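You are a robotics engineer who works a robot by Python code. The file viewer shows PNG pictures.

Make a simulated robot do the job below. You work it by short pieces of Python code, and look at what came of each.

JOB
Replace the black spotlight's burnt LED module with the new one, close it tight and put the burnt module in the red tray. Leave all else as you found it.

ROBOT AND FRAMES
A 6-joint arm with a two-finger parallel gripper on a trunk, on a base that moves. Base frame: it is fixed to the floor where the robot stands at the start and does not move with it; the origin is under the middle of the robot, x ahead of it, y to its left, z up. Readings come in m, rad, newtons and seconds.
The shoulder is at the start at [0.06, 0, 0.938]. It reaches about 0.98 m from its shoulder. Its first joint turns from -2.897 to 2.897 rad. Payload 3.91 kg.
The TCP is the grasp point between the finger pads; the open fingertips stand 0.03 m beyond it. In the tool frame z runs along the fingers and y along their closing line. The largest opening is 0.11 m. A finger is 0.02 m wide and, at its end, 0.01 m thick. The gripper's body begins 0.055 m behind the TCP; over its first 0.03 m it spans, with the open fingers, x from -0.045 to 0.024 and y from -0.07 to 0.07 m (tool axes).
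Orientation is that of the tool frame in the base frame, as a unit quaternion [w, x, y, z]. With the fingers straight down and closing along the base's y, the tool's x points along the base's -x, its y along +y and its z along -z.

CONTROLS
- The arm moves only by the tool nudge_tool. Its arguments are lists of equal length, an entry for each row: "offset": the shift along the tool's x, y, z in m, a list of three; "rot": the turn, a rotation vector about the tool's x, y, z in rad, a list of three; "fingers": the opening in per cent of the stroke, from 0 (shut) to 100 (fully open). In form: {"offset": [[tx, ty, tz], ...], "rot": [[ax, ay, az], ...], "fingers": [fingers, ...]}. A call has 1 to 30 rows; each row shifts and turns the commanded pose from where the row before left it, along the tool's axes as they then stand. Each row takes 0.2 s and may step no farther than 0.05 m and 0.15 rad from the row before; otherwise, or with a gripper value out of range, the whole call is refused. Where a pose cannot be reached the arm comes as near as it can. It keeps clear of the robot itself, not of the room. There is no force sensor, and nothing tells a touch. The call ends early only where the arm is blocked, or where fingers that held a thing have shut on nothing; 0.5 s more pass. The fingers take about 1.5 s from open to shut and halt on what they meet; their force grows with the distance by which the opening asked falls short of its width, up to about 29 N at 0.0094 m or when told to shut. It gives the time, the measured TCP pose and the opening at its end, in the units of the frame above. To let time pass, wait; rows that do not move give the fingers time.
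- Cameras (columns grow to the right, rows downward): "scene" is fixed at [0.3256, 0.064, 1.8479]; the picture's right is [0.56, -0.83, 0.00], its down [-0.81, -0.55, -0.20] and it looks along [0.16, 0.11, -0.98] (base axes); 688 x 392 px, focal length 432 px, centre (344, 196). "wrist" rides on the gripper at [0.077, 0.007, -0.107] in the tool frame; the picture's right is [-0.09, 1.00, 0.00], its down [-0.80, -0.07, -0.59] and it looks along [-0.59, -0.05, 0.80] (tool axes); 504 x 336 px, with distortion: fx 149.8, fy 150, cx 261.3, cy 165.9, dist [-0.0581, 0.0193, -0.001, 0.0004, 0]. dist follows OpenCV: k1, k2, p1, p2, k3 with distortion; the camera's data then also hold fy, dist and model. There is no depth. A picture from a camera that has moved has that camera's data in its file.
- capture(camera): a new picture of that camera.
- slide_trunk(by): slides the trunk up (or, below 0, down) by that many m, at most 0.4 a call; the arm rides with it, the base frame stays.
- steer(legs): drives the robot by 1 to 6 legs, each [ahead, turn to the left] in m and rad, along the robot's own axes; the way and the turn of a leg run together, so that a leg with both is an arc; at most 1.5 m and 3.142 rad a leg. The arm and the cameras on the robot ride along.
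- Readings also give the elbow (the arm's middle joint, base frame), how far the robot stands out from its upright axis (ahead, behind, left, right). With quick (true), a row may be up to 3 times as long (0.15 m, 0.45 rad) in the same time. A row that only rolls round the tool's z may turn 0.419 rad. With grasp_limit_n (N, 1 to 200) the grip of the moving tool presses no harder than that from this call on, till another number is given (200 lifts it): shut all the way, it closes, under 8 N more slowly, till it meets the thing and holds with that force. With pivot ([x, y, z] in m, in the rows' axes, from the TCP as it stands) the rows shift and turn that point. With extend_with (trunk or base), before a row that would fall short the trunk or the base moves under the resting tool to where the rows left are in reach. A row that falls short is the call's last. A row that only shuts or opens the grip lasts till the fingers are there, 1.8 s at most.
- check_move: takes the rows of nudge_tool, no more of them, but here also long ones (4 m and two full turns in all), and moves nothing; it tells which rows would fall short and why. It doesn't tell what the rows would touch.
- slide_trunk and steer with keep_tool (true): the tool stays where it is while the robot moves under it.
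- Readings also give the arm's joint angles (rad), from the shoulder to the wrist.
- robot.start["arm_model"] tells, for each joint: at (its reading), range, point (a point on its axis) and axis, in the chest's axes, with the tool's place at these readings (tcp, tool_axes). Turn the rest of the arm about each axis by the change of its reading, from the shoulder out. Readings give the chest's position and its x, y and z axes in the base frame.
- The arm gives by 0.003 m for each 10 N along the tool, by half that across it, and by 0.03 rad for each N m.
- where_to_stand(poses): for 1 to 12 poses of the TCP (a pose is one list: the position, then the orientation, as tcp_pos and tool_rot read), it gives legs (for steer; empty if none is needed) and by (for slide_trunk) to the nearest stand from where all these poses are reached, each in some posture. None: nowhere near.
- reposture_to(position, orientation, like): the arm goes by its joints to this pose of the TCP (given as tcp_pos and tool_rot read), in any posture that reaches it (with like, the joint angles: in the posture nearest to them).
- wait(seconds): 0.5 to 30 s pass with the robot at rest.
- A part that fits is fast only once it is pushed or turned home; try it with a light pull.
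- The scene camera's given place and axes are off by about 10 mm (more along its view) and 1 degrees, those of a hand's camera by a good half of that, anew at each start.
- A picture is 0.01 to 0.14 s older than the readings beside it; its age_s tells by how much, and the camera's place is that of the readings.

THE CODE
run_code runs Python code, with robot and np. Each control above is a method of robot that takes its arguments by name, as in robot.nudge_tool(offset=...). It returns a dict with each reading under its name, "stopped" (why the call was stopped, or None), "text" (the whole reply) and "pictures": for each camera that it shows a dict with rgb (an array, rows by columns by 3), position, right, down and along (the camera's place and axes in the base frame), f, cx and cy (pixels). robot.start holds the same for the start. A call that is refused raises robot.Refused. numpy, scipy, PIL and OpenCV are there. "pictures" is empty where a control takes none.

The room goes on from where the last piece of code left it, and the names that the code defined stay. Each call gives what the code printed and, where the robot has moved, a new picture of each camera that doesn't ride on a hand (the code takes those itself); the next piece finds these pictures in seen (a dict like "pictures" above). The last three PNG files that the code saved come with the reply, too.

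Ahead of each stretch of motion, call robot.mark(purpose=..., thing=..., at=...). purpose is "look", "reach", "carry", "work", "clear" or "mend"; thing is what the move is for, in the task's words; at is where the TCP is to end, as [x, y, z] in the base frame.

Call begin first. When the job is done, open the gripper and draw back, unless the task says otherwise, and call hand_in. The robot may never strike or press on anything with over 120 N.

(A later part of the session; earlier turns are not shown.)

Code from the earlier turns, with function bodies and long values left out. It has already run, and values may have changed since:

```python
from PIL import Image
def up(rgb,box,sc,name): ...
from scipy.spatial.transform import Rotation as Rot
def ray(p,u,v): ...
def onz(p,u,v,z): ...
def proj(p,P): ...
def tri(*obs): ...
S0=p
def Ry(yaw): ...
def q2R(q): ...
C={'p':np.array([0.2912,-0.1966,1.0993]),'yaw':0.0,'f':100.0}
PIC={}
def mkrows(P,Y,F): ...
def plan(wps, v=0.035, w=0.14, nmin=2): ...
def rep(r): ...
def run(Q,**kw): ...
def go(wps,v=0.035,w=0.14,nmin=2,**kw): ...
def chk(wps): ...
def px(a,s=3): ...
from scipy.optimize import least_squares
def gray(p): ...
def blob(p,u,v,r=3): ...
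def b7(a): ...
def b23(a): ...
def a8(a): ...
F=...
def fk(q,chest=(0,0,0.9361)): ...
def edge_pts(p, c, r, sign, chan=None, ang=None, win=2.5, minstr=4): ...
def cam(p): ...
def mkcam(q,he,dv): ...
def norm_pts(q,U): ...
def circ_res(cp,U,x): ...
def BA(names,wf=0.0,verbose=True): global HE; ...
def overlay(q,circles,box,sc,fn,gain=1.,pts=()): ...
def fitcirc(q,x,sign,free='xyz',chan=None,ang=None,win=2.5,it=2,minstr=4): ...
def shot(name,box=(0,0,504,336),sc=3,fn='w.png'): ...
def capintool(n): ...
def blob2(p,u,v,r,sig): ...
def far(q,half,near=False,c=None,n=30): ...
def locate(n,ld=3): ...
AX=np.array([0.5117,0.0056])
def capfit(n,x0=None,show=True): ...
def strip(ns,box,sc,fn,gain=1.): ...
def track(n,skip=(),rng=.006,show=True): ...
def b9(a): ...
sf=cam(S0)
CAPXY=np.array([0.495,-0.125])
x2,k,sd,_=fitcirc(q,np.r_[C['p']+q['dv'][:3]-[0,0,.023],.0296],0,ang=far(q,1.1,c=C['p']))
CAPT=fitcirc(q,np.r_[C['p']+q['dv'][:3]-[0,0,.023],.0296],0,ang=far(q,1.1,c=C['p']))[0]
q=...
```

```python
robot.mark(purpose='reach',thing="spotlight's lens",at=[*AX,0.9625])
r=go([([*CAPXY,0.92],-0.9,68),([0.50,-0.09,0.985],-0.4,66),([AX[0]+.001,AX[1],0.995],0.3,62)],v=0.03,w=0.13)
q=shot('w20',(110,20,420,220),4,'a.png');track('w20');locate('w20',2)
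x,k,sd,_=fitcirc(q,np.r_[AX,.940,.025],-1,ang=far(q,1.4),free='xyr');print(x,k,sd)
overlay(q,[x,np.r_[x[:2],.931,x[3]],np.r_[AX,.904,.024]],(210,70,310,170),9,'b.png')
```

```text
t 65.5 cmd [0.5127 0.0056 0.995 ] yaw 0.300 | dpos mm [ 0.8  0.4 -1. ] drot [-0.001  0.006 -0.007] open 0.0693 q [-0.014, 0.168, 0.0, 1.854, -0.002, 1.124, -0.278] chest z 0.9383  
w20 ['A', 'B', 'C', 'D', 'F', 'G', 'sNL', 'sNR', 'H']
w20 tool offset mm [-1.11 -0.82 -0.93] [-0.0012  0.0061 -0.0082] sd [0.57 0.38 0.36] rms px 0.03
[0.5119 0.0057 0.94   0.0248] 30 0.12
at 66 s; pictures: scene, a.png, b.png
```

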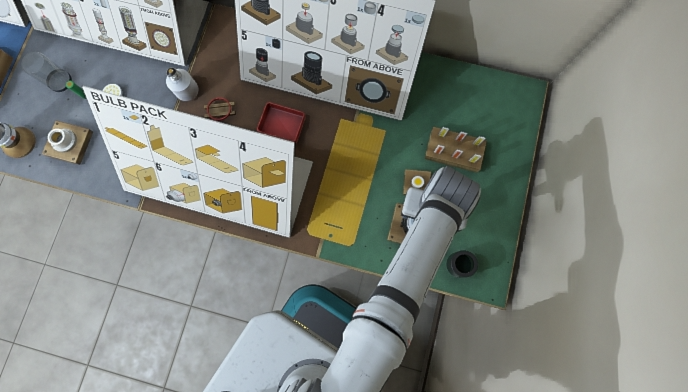

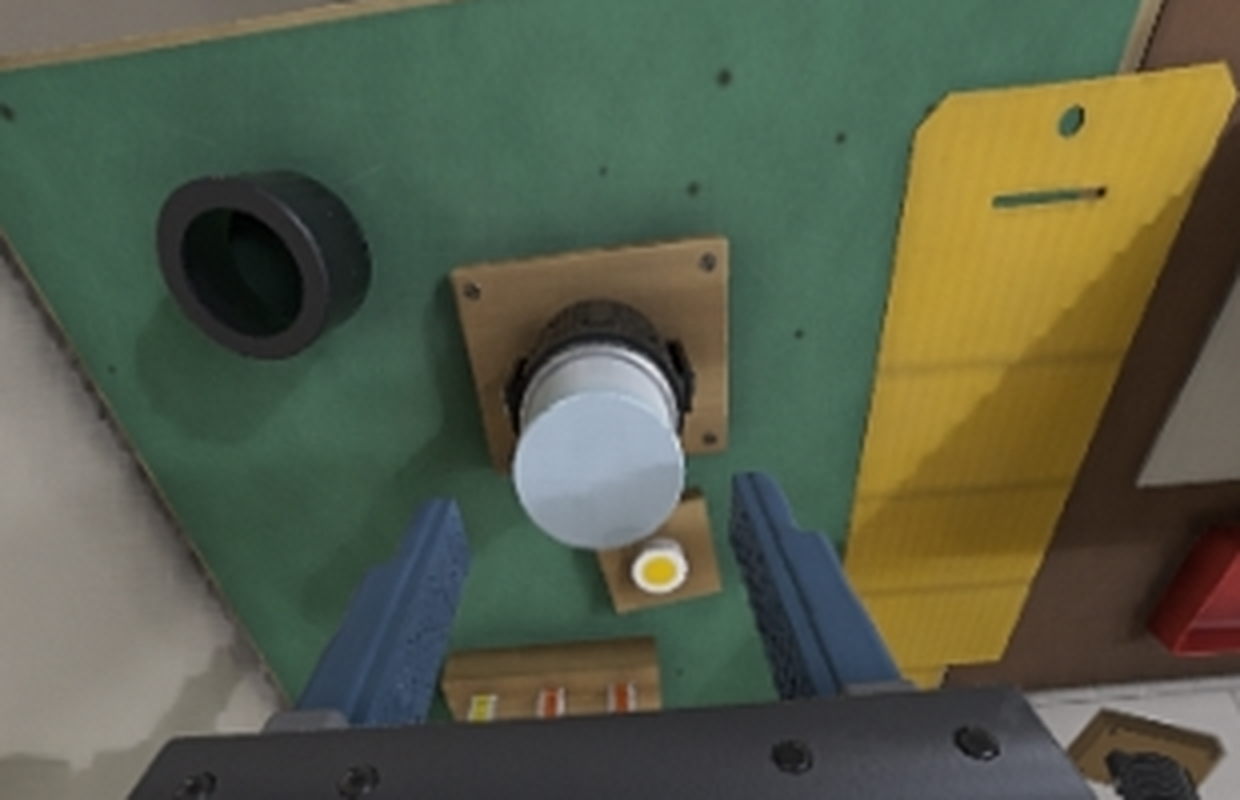

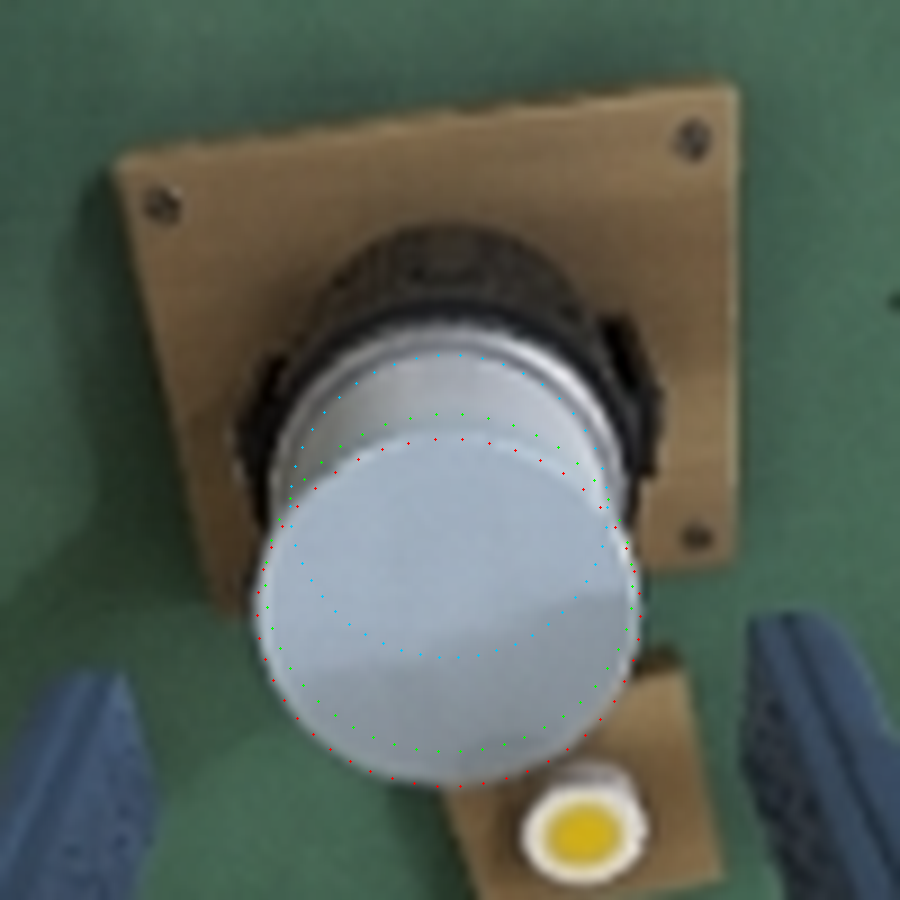

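```python
AC=AX+[.001,.0007]
def look(n,fn='a.png',ld=2,box=(110,20,420,220),sc=4):
    q=shot(n,box,sc,fn);track(n);locate(n,ld);q['tp']=q['cmd'][0]+q['dv'][:3];print('tool',q['tp']);return q
def intool(q,x): return ((Rot.from_rotvec(q['dv'][3:]).as_matrix()@Ry(q['cmd'][1])).T@(x[:3]-q['tp'])*1000).round(2)
Q=plan([([*AC,0.963],0.3,54)],v=0.012)
r=run(np.vstack([Q,[*AC,0.963,0.3,0]]),grasp_limit_n=20)
q=look('w21');x,k,sd,_=fitcirc(q,np.r_[AX,.940,.0248],-1,ang=far(q,1.2));print(x,k,sd,intool(q,x))
robot.mark(purpose='carry',thing="spotlight's lens (set aside)",at=[0.645,-0.08,0.855])
r=go([([*AC,0.980],0.3,0)],v=0.005)
q=look('w22','b.png');x,k,sd,_=fitcirc(q,np.r_[AX,.957,.0248],-1,ang=far(q,1.2));print(x,k,sd,intool(q,x))
```

```text
t 67.8 cmd [0.5127 0.0063 0.963 ] yaw 0.300 | dpos mm [ 0.6 -1.  -1.1] drot [ 0.002  0.002 -0.007] open 0.0488 q [-0.012, 0.197, 0.0, 1.909, 0.002, 1.037, -0.281] chest z 0.9384  
w21 ['A', 'B', 'C', 'D', 'F', 'G', 'sNL', 'sNR', 'H']
w21 tool offset mm [-1.39 -1.17 -1.24] [ 0.0014  0.0053 -0.0076] sd [0.42 0.28 0.31] rms px 0.04
tool [0.5113 0.0051 0.9618]
[0.5027 0.0052 0.9515 0.0248] 24 0.5 [ 8.2   2.56 10.35]
t 69.1 cmd [0.5127 0.0063 0.98  ] yaw 0.300 | dpos mm [-0.7 -1.6 -2. ] drot [ 0.002  0.002 -0.007] open 0.0488 q [-0.012, 0.182, 0.0, 1.881, 0.002, 1.082, -0.281] chest z 0.9383  
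w22 ['A', 'B', 'C', 'D', 'F', 'G', 'sNL', 'sFL', 'sNR', 'H']
w22 tool offset mm [-1.34 -1.22 -1.43] [ 0.0021  0.003  -0.0073] sd [0.48 0.3  0.3 ] rms px 0.06
tool [0.5114 0.0051 0.9786]
[0.5085 0.0055 0.9613 0.0248] 21 0.38 [ 2.56  1.14 17.26]
at 69 s; pictures: scene, a.png, b.png
```

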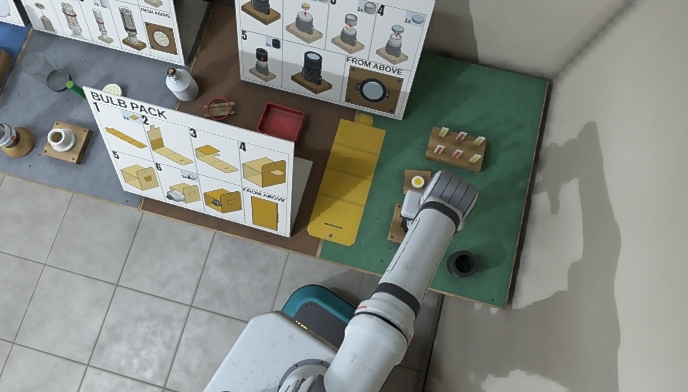

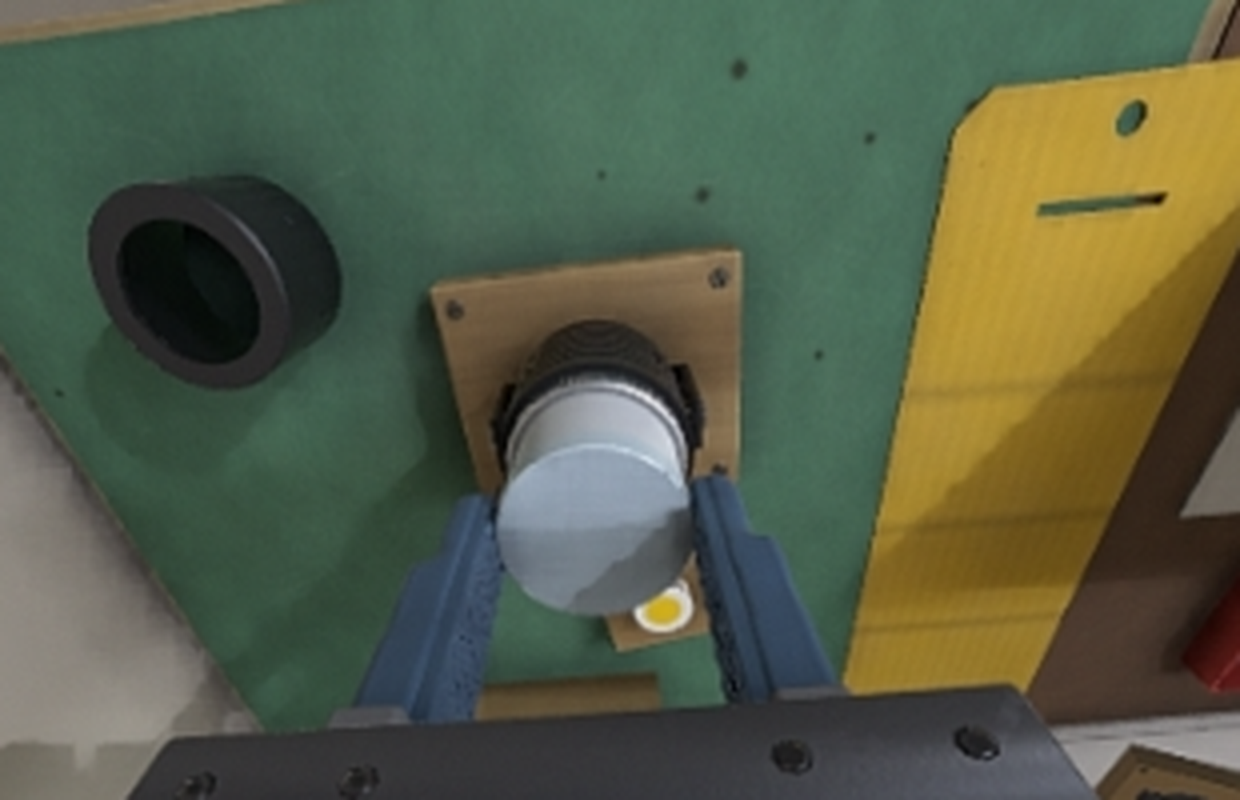

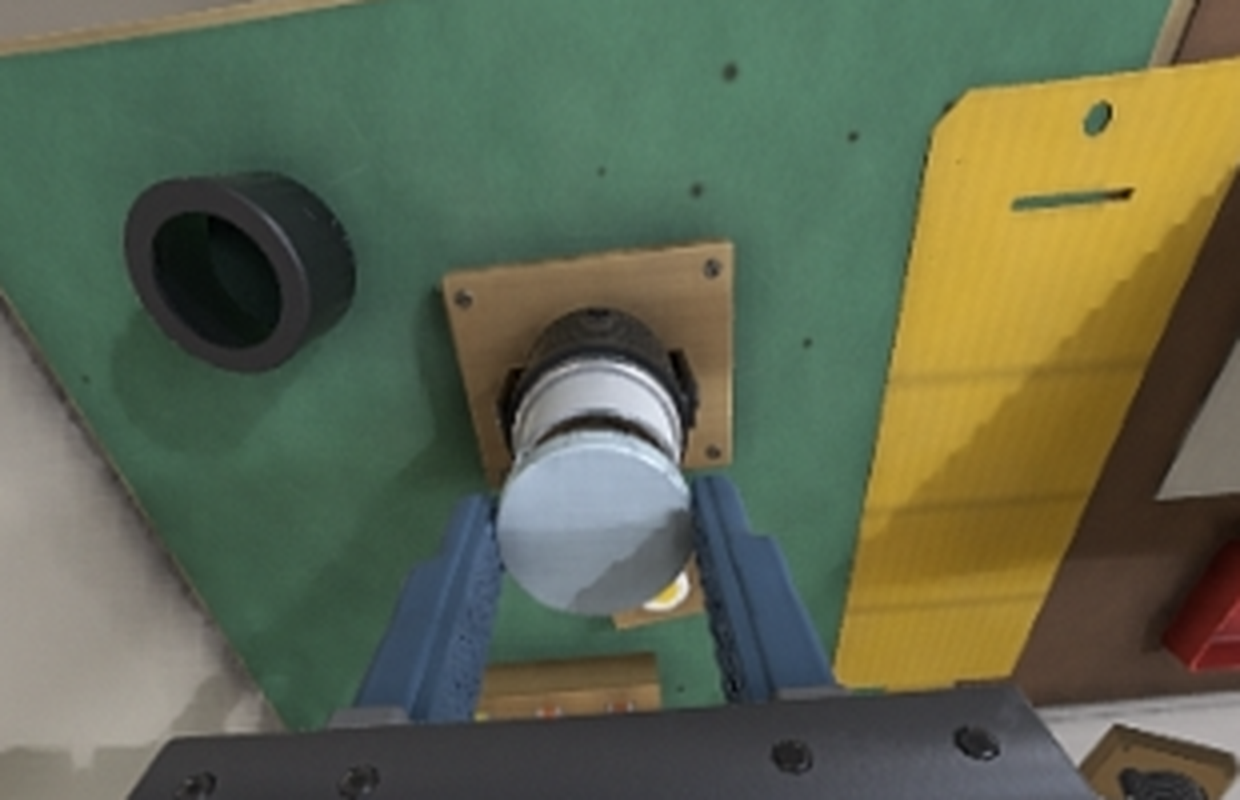

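```python
LXY=np.array([0.645,-0.08])
for a in [(425.5,156),(481,169)]: print(onz(sf,a[0]-.5,a[1]-.5,.85))
Q=plan([([0.53,-0.008,0.985],0.3,0),([0.62,-0.066,0.955],0.3,0),([*LXY,0.885],0.3,0),([*LXY,0.865],0.3,0)],v=0.025)
r=run(np.vstack([Q,[*LXY,0.859,0.3,0],[*LXY,0.855,0.3,0]]))
q=look('w23',box=(0,0,504,336),sc=3,ld=3)
print((fk(r['joint angles'],r['chest position'])[0]-C['p'])*1000)
strip(['w22','w23'],(220,105,298,195),8,'b.png',1.3)
```

```text
[0.6664 0.0737 0.85  ]
[ 0.7092 -0.0516  0.85  ]
t 72.0 cmd [ 0.645 -0.08   0.855] yaw 0.300 | dpos mm [-0.8 -0.8  1.1] drot [ 0.002  0.    -0.009] open 0.0488 q [0.138, 0.625, 0.0, 1.553, 0.002, 0.963, -0.431] chest z 0.9385  
w23 ['E', 'sFR']
w23 tool offset mm [-1.95 -0.78  1.54] [ 0.0035 -0.0016 -0.0061] sd [0.22 0.66 1.33] rms px 0.06
tool [ 0.643  -0.0808  0.8565]
[-0.8653 -0.8799  0.8406]
at 72 s; pictures: scene, a.png, b.png
```

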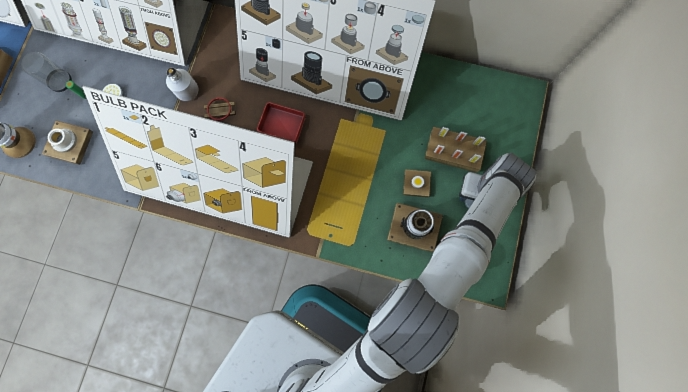

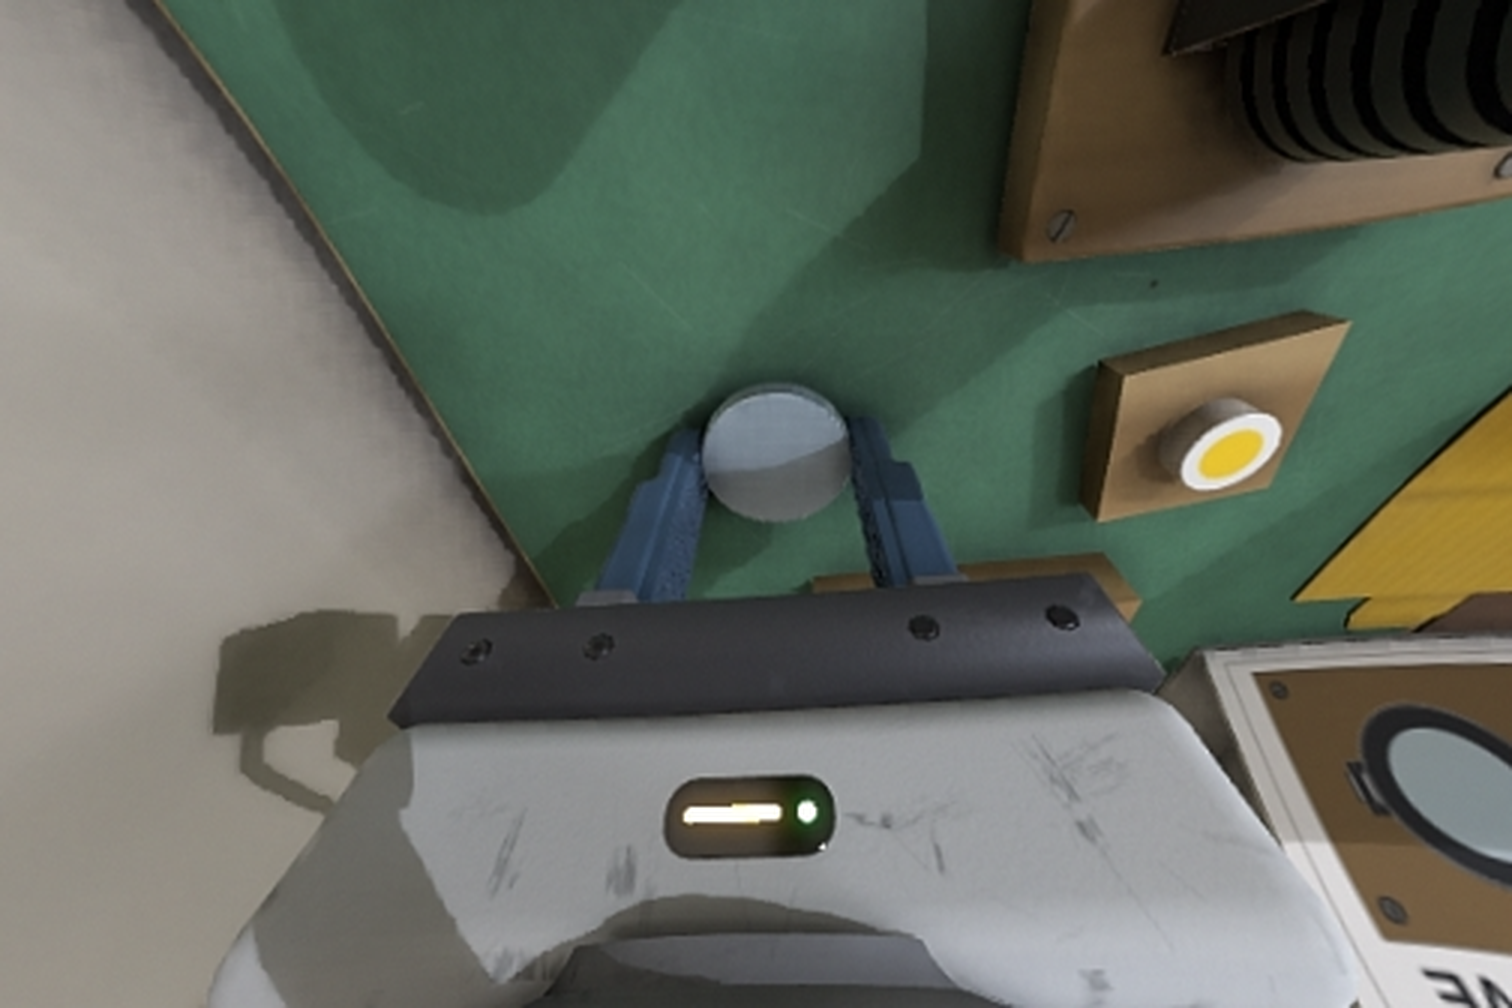

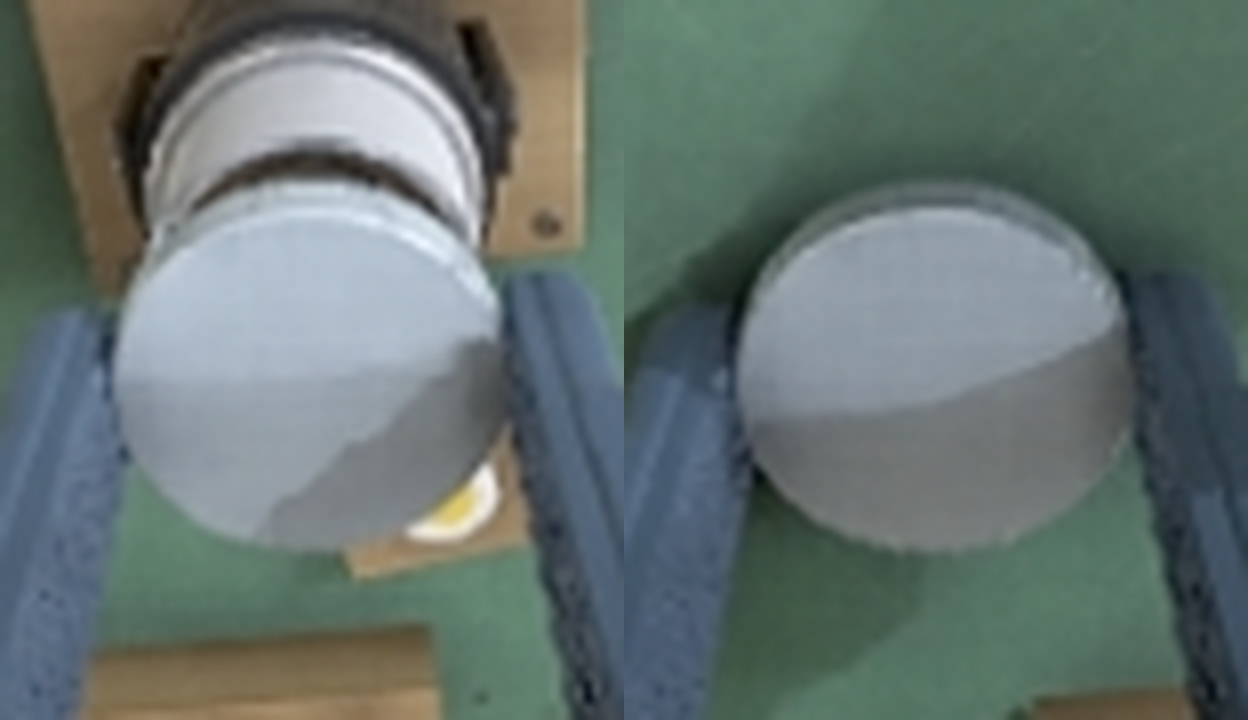

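```python
up(seen['scene']['rgb'],(380,160,470,270),8,'c.png')
robot.mark(purpose='clear',thing="spotlight's lens",at=[*LXY,0.88])
r=run(np.array([[*LXY,0.855,0.3,58]]))
q=look('w24','b.png')
x,k,sd,_=fitcirc(q,np.r_[q['tp'][:2],.8345,.0248],0,ang=far(q,1.5,c=C['p']),free='xy');print(x,k,sd,intool(q,x)); LENS=x
robot.mark(purpose='reach',thing="spotlight's reflector ring",at=[*AX,0.941])
r=go([([*LXY,0.885],0.3,58),([0.61,-0.058,0.96],0.3,58),([0.54,-0.012,0.985],0.3,58),([*AC,0.975],0.3,58)],v=0.03)
q=look('w25','a.png',box=(200,70,320,180),sc=8)
```

```text
t 72.8 cmd [ 0.645 -0.08   0.855] yaw 0.300 | dpos mm [ 0.2  0.  -1.5] drot [ 0.002  0.    -0.009] open 0.0638 q [0.138, 0.627, 0.0, 1.557, 0.002, 0.958, -0.431] chest z 0.9383  
w24 ['E', 'sFR']
w24 tool offset mm [-1.79 -0.94 -0.18] [-0.0008 -0.0028 -0.0041] sd [0.21 0.56 0.96] rms px 0.05
tool [ 0.6432 -0.0809  0.8548]
[ 0.6454 -0.0806  0.8345  0.0248] 30 0.25 [-2.14 -0.28 20.32]
t 75.0 cmd [0.5127 0.0063 0.975 ] yaw 0.300 | dpos mm [ 0.2  0.4 -1.7] drot [ 0.    -0.002 -0.009] open 0.0638 q [-0.012, 0.183, 0.0, 1.894, 0.0, 1.061, -0.279] chest z 0.9383  
w25 ['A', 'B', 'C', 'D', 'F', 'G', 'sNL', 'sFL', 'sNR', 'H']
w25 tool offset mm [-0.95 -1.28 -1.73] [ 0.0008 -0.0005 -0.0075] sd [0.44 0.29 0.29] rms px 0.05
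tool [0.5118 0.005  0.9733]
at 75 s; pictures: scene, c.png, b.png, a.png
```

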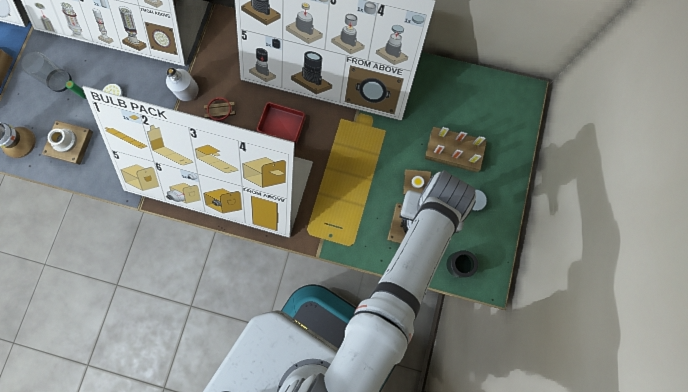

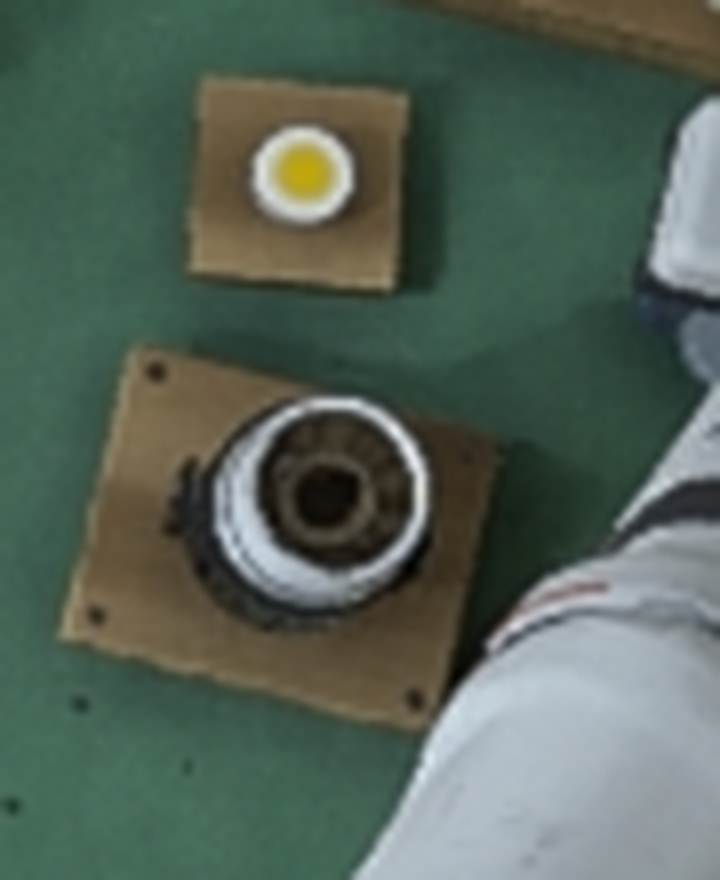

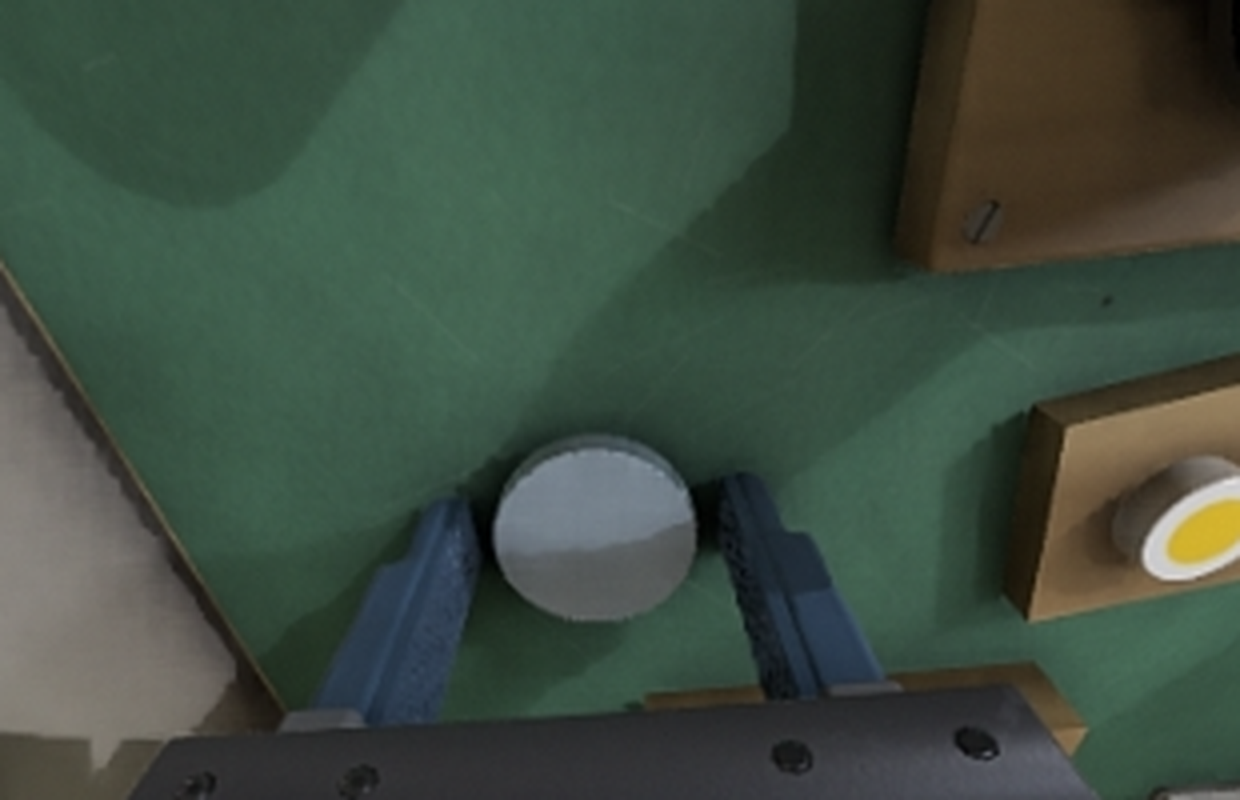

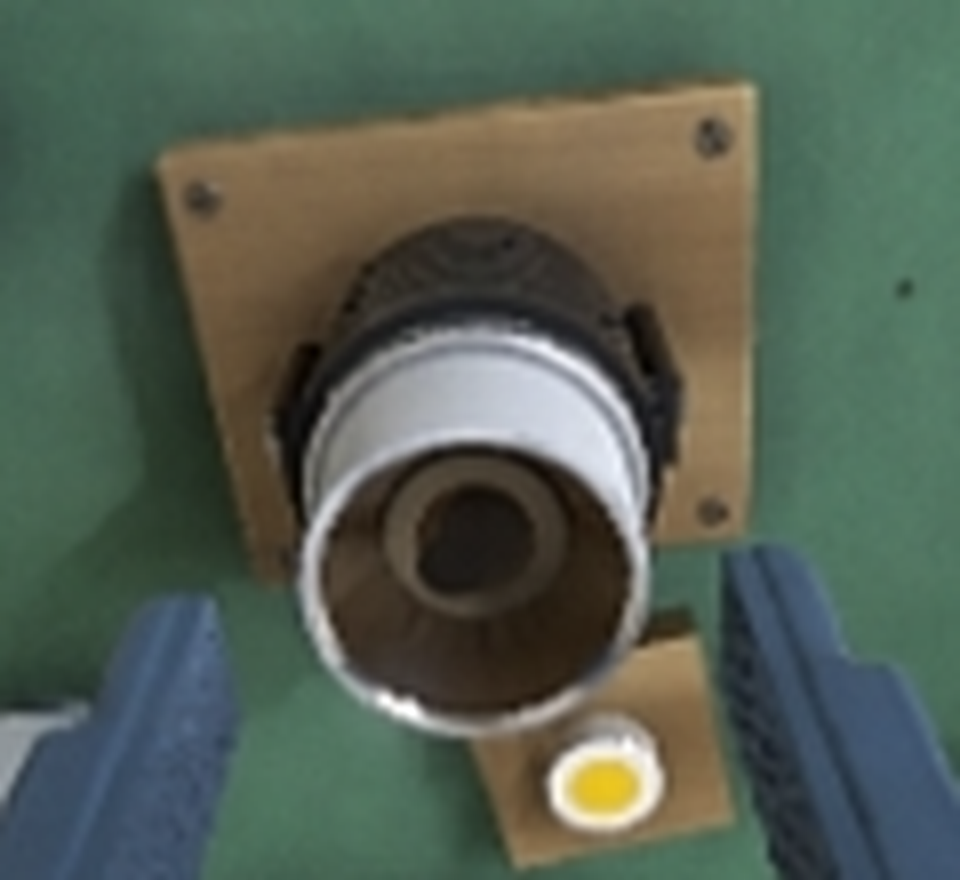

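```python
def reffit(q,x0):
    x=np.array(x0,float)
    for it in range(3):
        U1=edge_pts(q,x,RIN,1,win=2.5 if it==0 else 1.5,minstr=10)
        s=least_squares(lambda a:circ_res(cam(q),U1,np.r_[a,RIN]),x,loss='soft_l1',f_scale=.2,x_scale=.001);x=s.x
    print('refl',x,len(U1),'%.2f'%s.fun.std(),intool(q,x));return x
x,k,sd,_=fitcirc(PIC['w25'],np.r_[AX,.931,.022],1,free='zr');print(x,k,sd);RIN=x[3];ZR=x[2]
reffit(PIC['w25'],np.r_[AX,ZR])
AC=AX+[.001,.0011]
Q=plan([([*AC,0.944],0.3,54)],v=0.012)
r=run(np.vstack([Q,[*AC,0.944,0.3,0]]))
q=look('w26');reffit(q,np.r_[AX,ZR])
RXY=np.array([0.573,-0.102])
robot.mark(purpose='carry',thing="spotlight's reflector ring (set aside)",at=[*RXY,0.862])
r=go([([*AC,0.972],0.3,0)],v=0.006)
q=look('w27','b.png',box=(200,70,320,190),sc=8);reffit(q,np.r_[AX,ZR+.028])
```

```text
[0.5117 0.0056 0.9307 0.0215] 48 0.37
refl [0.5117 0.0054 0.9307] 48 0.36 [-0.04  0.35 42.56]
t 77.3 cmd [0.5127 0.0067 0.944 ] yaw 0.300 | dpos mm [-0.5  1.3 -2.5] drot [-0.     0.002 -0.009] open 0.0473 q [-0.016, 0.218, 0.0, 1.939, 0.002, 0.984, -0.278] chest z 0.9384  
w26 ['A', 'B', 'C', 'D', 'F', 'G', 'sNL', 'sNR', 'H']
w26 tool offset mm [-1.25 -0.35 -1.69] [ 0.0004  0.0043 -0.0075] sd [0.33 0.23 0.29] rms px 0.06
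tool [0.5114 0.0064 0.9423]
refl [0.5119 0.0064 0.9299] 46 0.34 [-0.47 -0.06 12.37]
t 78.9 cmd [0.5127 0.0067 0.972 ] yaw 0.300 | dpos mm [ 0.5  0.3 -1.6] drot [ 0.002  0.    -0.009] open 0.0473 q [-0.014, 0.187, 0.0, 1.897, 0.002, 1.058, -0.278] chest z 0.9383  
w27 ['A', 'B', 'C', 'D', 'F', 'G', 'sNL', 'sFL', 'sNR', 'H']
w27 tool offset mm [-1.41 -0.75 -1.32] [ 0.0019  0.0026 -0.0077] sd [0.45 0.28 0.29] rms px 0.08
tool [0.5113 0.0059 0.9707]
refl [0.5115 0.006  0.9589] 44 0.51 [-0.24 -0.05 11.82]
at 79 s; pictures: scene, a.png, b.png
```

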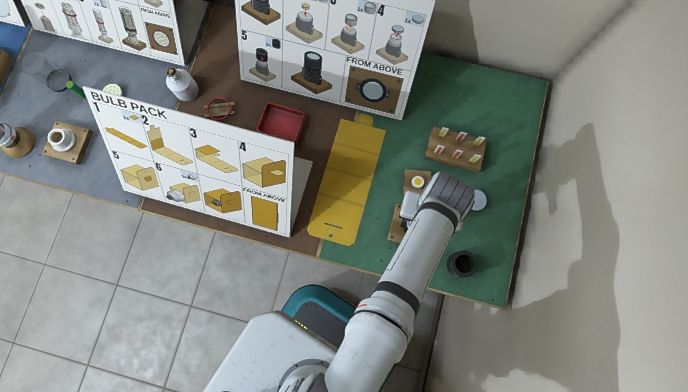

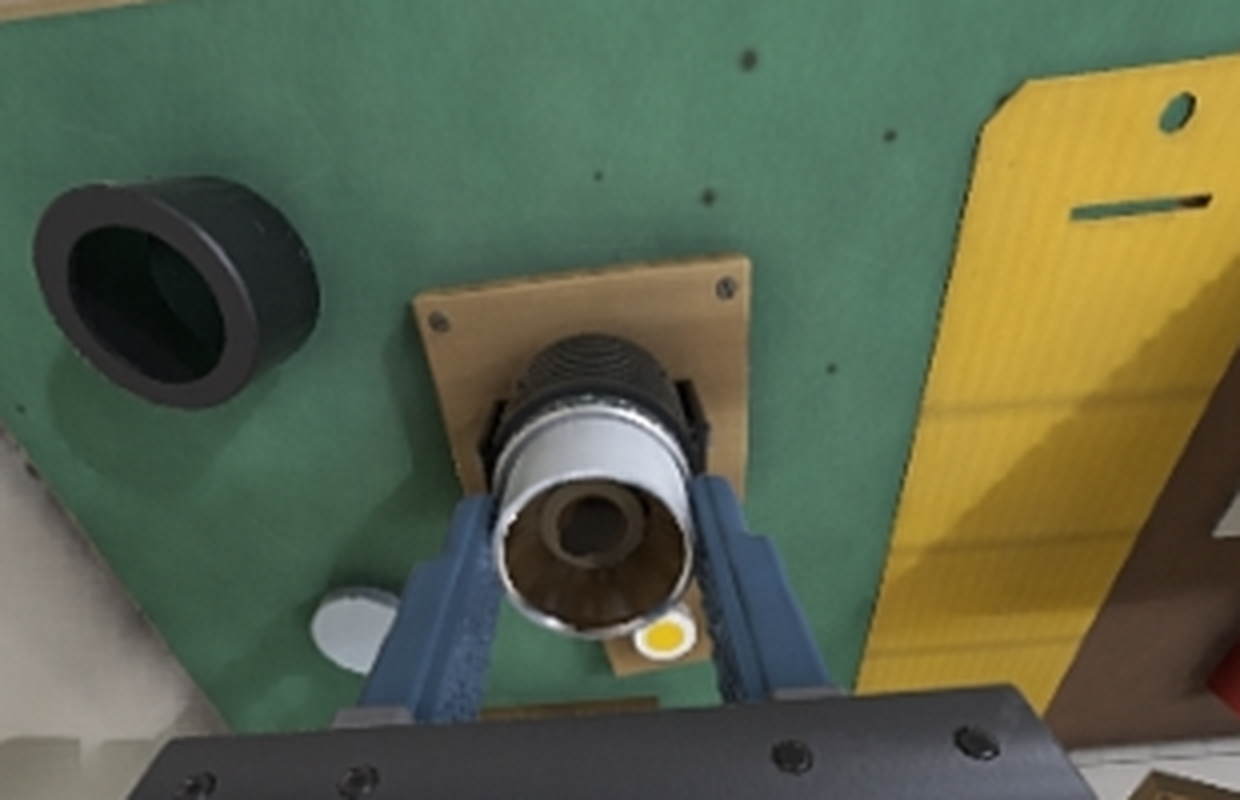

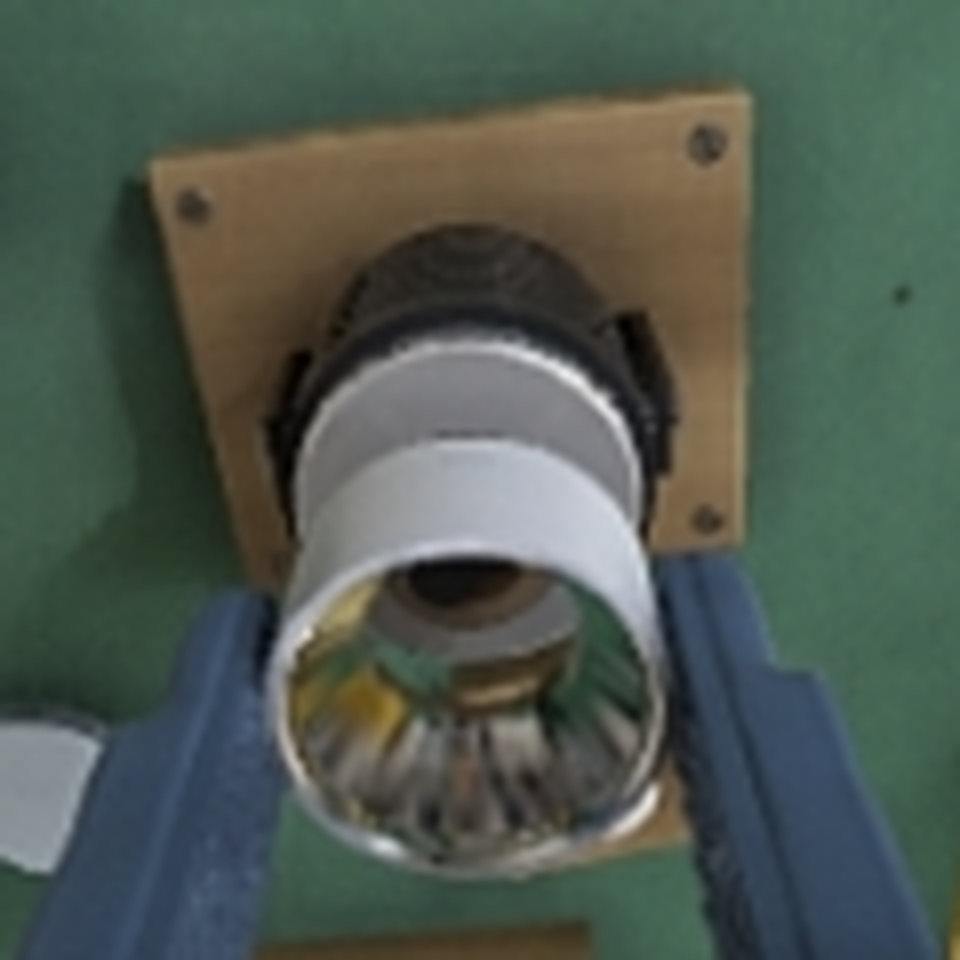

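```python
x,k,sd,_=fitcirc(q,np.r_[.5115,.006,.932,.0238],0,free='z',ang=far(q,1.0,True));print('bottom',x,k,sd,intool(q,x))
Q=plan([([0.525,-0.017,0.973],0.3,0),([0.563,-0.085,0.945],0.3,0),([*RXY,0.89],0.3,0),([*RXY,0.87],0.3,0)],v=0.025)
r=run(np.vstack([Q,[*RXY,0.864,0.3,0],[*RXY,0.8597,0.3,0]]))
q=look('w28',box=(0,0,504,336),sc=3,ld=3);reffit(q,q['tp']-[0,0,.012])
print((fk(r['joint angles'],r['chest position'])[0]-C['p'])*1000)
```

```text
bottom [0.5115 0.006  0.9318 0.0238] 29 0.14 [-0.3  -0.11 38.9 ]
t 81.4 cmd [ 0.573  -0.102   0.8597] yaw 0.300 | dpos mm [-1.2  0.1 -0.7] drot [ 0.002  0.002 -0.009] open 0.0473 q [0.197, 0.475, 0.0, 1.806, 0.002, 0.86, -0.49] chest z 0.9384  
w28 ['D', 'G', 'sNL', 'sNR']
w28 tool offset mm [-2.34 -0.17 -1.66] [-0.0085  0.0185 -0.0074] sd [0.11 0.15 0.19] rms px 0.15
tool [ 0.5707 -0.1022  0.858 ]
refl [ 0.5713 -0.1021  0.8451] 48 0.32 [-0.86 -0.09 12.96]
[-1.616   0.1571 -0.2987]
at 81 s; pictures: scene, a.png
```

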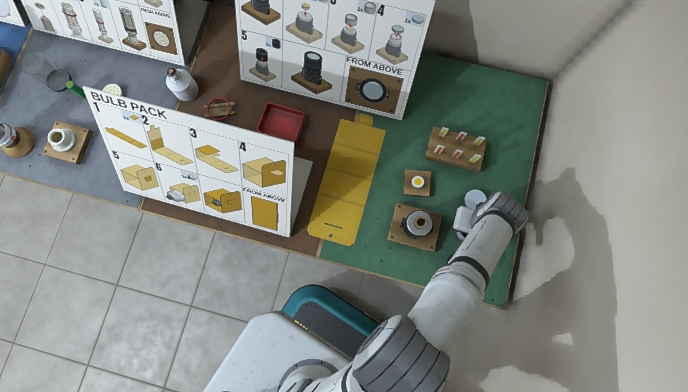

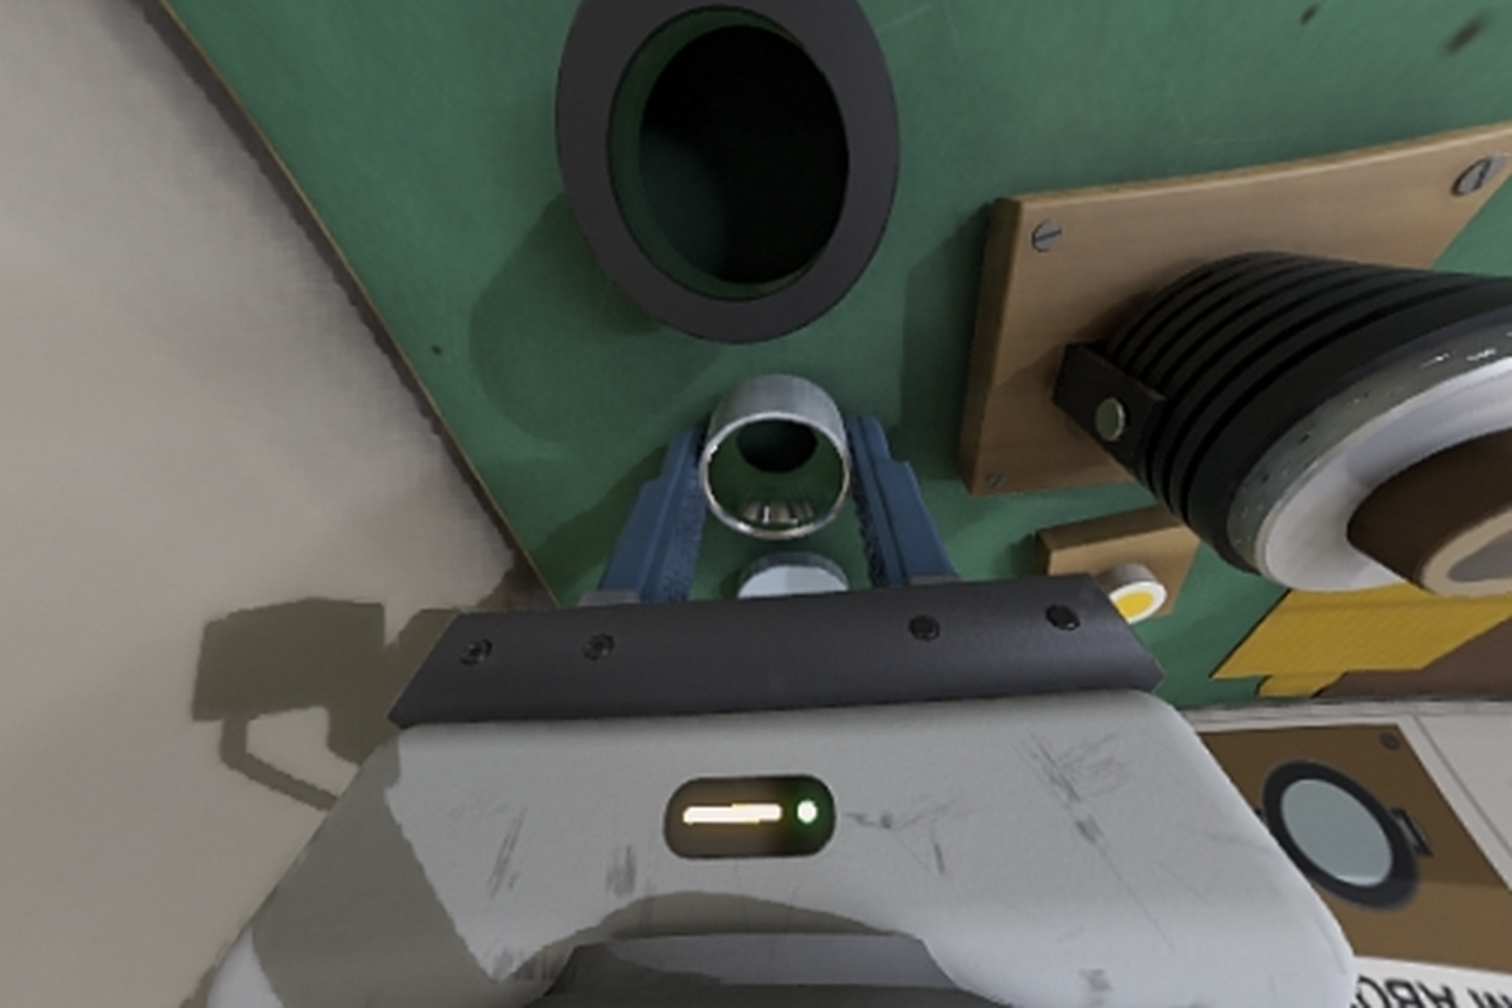

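```python
robot.mark(purpose='clear',thing="spotlight's reflector ring",at=[*RXY,0.89])
r=run(np.array([[*RXY,0.8597,0.3,56]]))
q=shot('w29');track('w29',skip=('D','sNL'))
F['H']['w29']=blob(q,*px((1309,14)),r=4); F['sFR']['w29']=px((995,479))
locate('w29',2);q['tp']=q['cmd'][0]+q['dv'][:3]
REF=reffit(q,q['tp']-[0,0,.012])
overlay(q,[np.r_[AX,.904,.014],np.r_[AX,.914,.014],np.r_[AX,.904,.026],np.r_[AX,.895,.0296]],(354,80,504,210),8,'a.png',gain=1.4)
overlay(PIC['w23'],[np.r_[.6049,.0563,.845,.014],np.r_[.6049,.0563,.835,.014]],(354,95,460,180),12,'b.png',gain=1.2)
up(seen['scene']['rgb'],(240,90,330,170),10,'c.png')
```

```text
t 82.2 cmd [ 0.573  -0.102   0.8597] yaw 0.300 | dpos mm [-1.2  0.2 -2. ] drot [ 0.002  0.002 -0.009] open 0.0615 q [0.197, 0.476, 0.0, 1.808, 0.002, 0.859, -0.49] chest z 0.9383  
w29 ['G', 'sNR']
w29 tool offset mm [-2.66 -0.91 -1.19] [ 0.0092  0.0021 -0.0065] sd [0.16 0.25 0.23] rms px 0.37
refl [ 0.5708 -0.1027  0.8477] 48 0.37 [-0.5  -0.05 10.81]
at 82 s; pictures: scene, a.png, b.png, c.png
```

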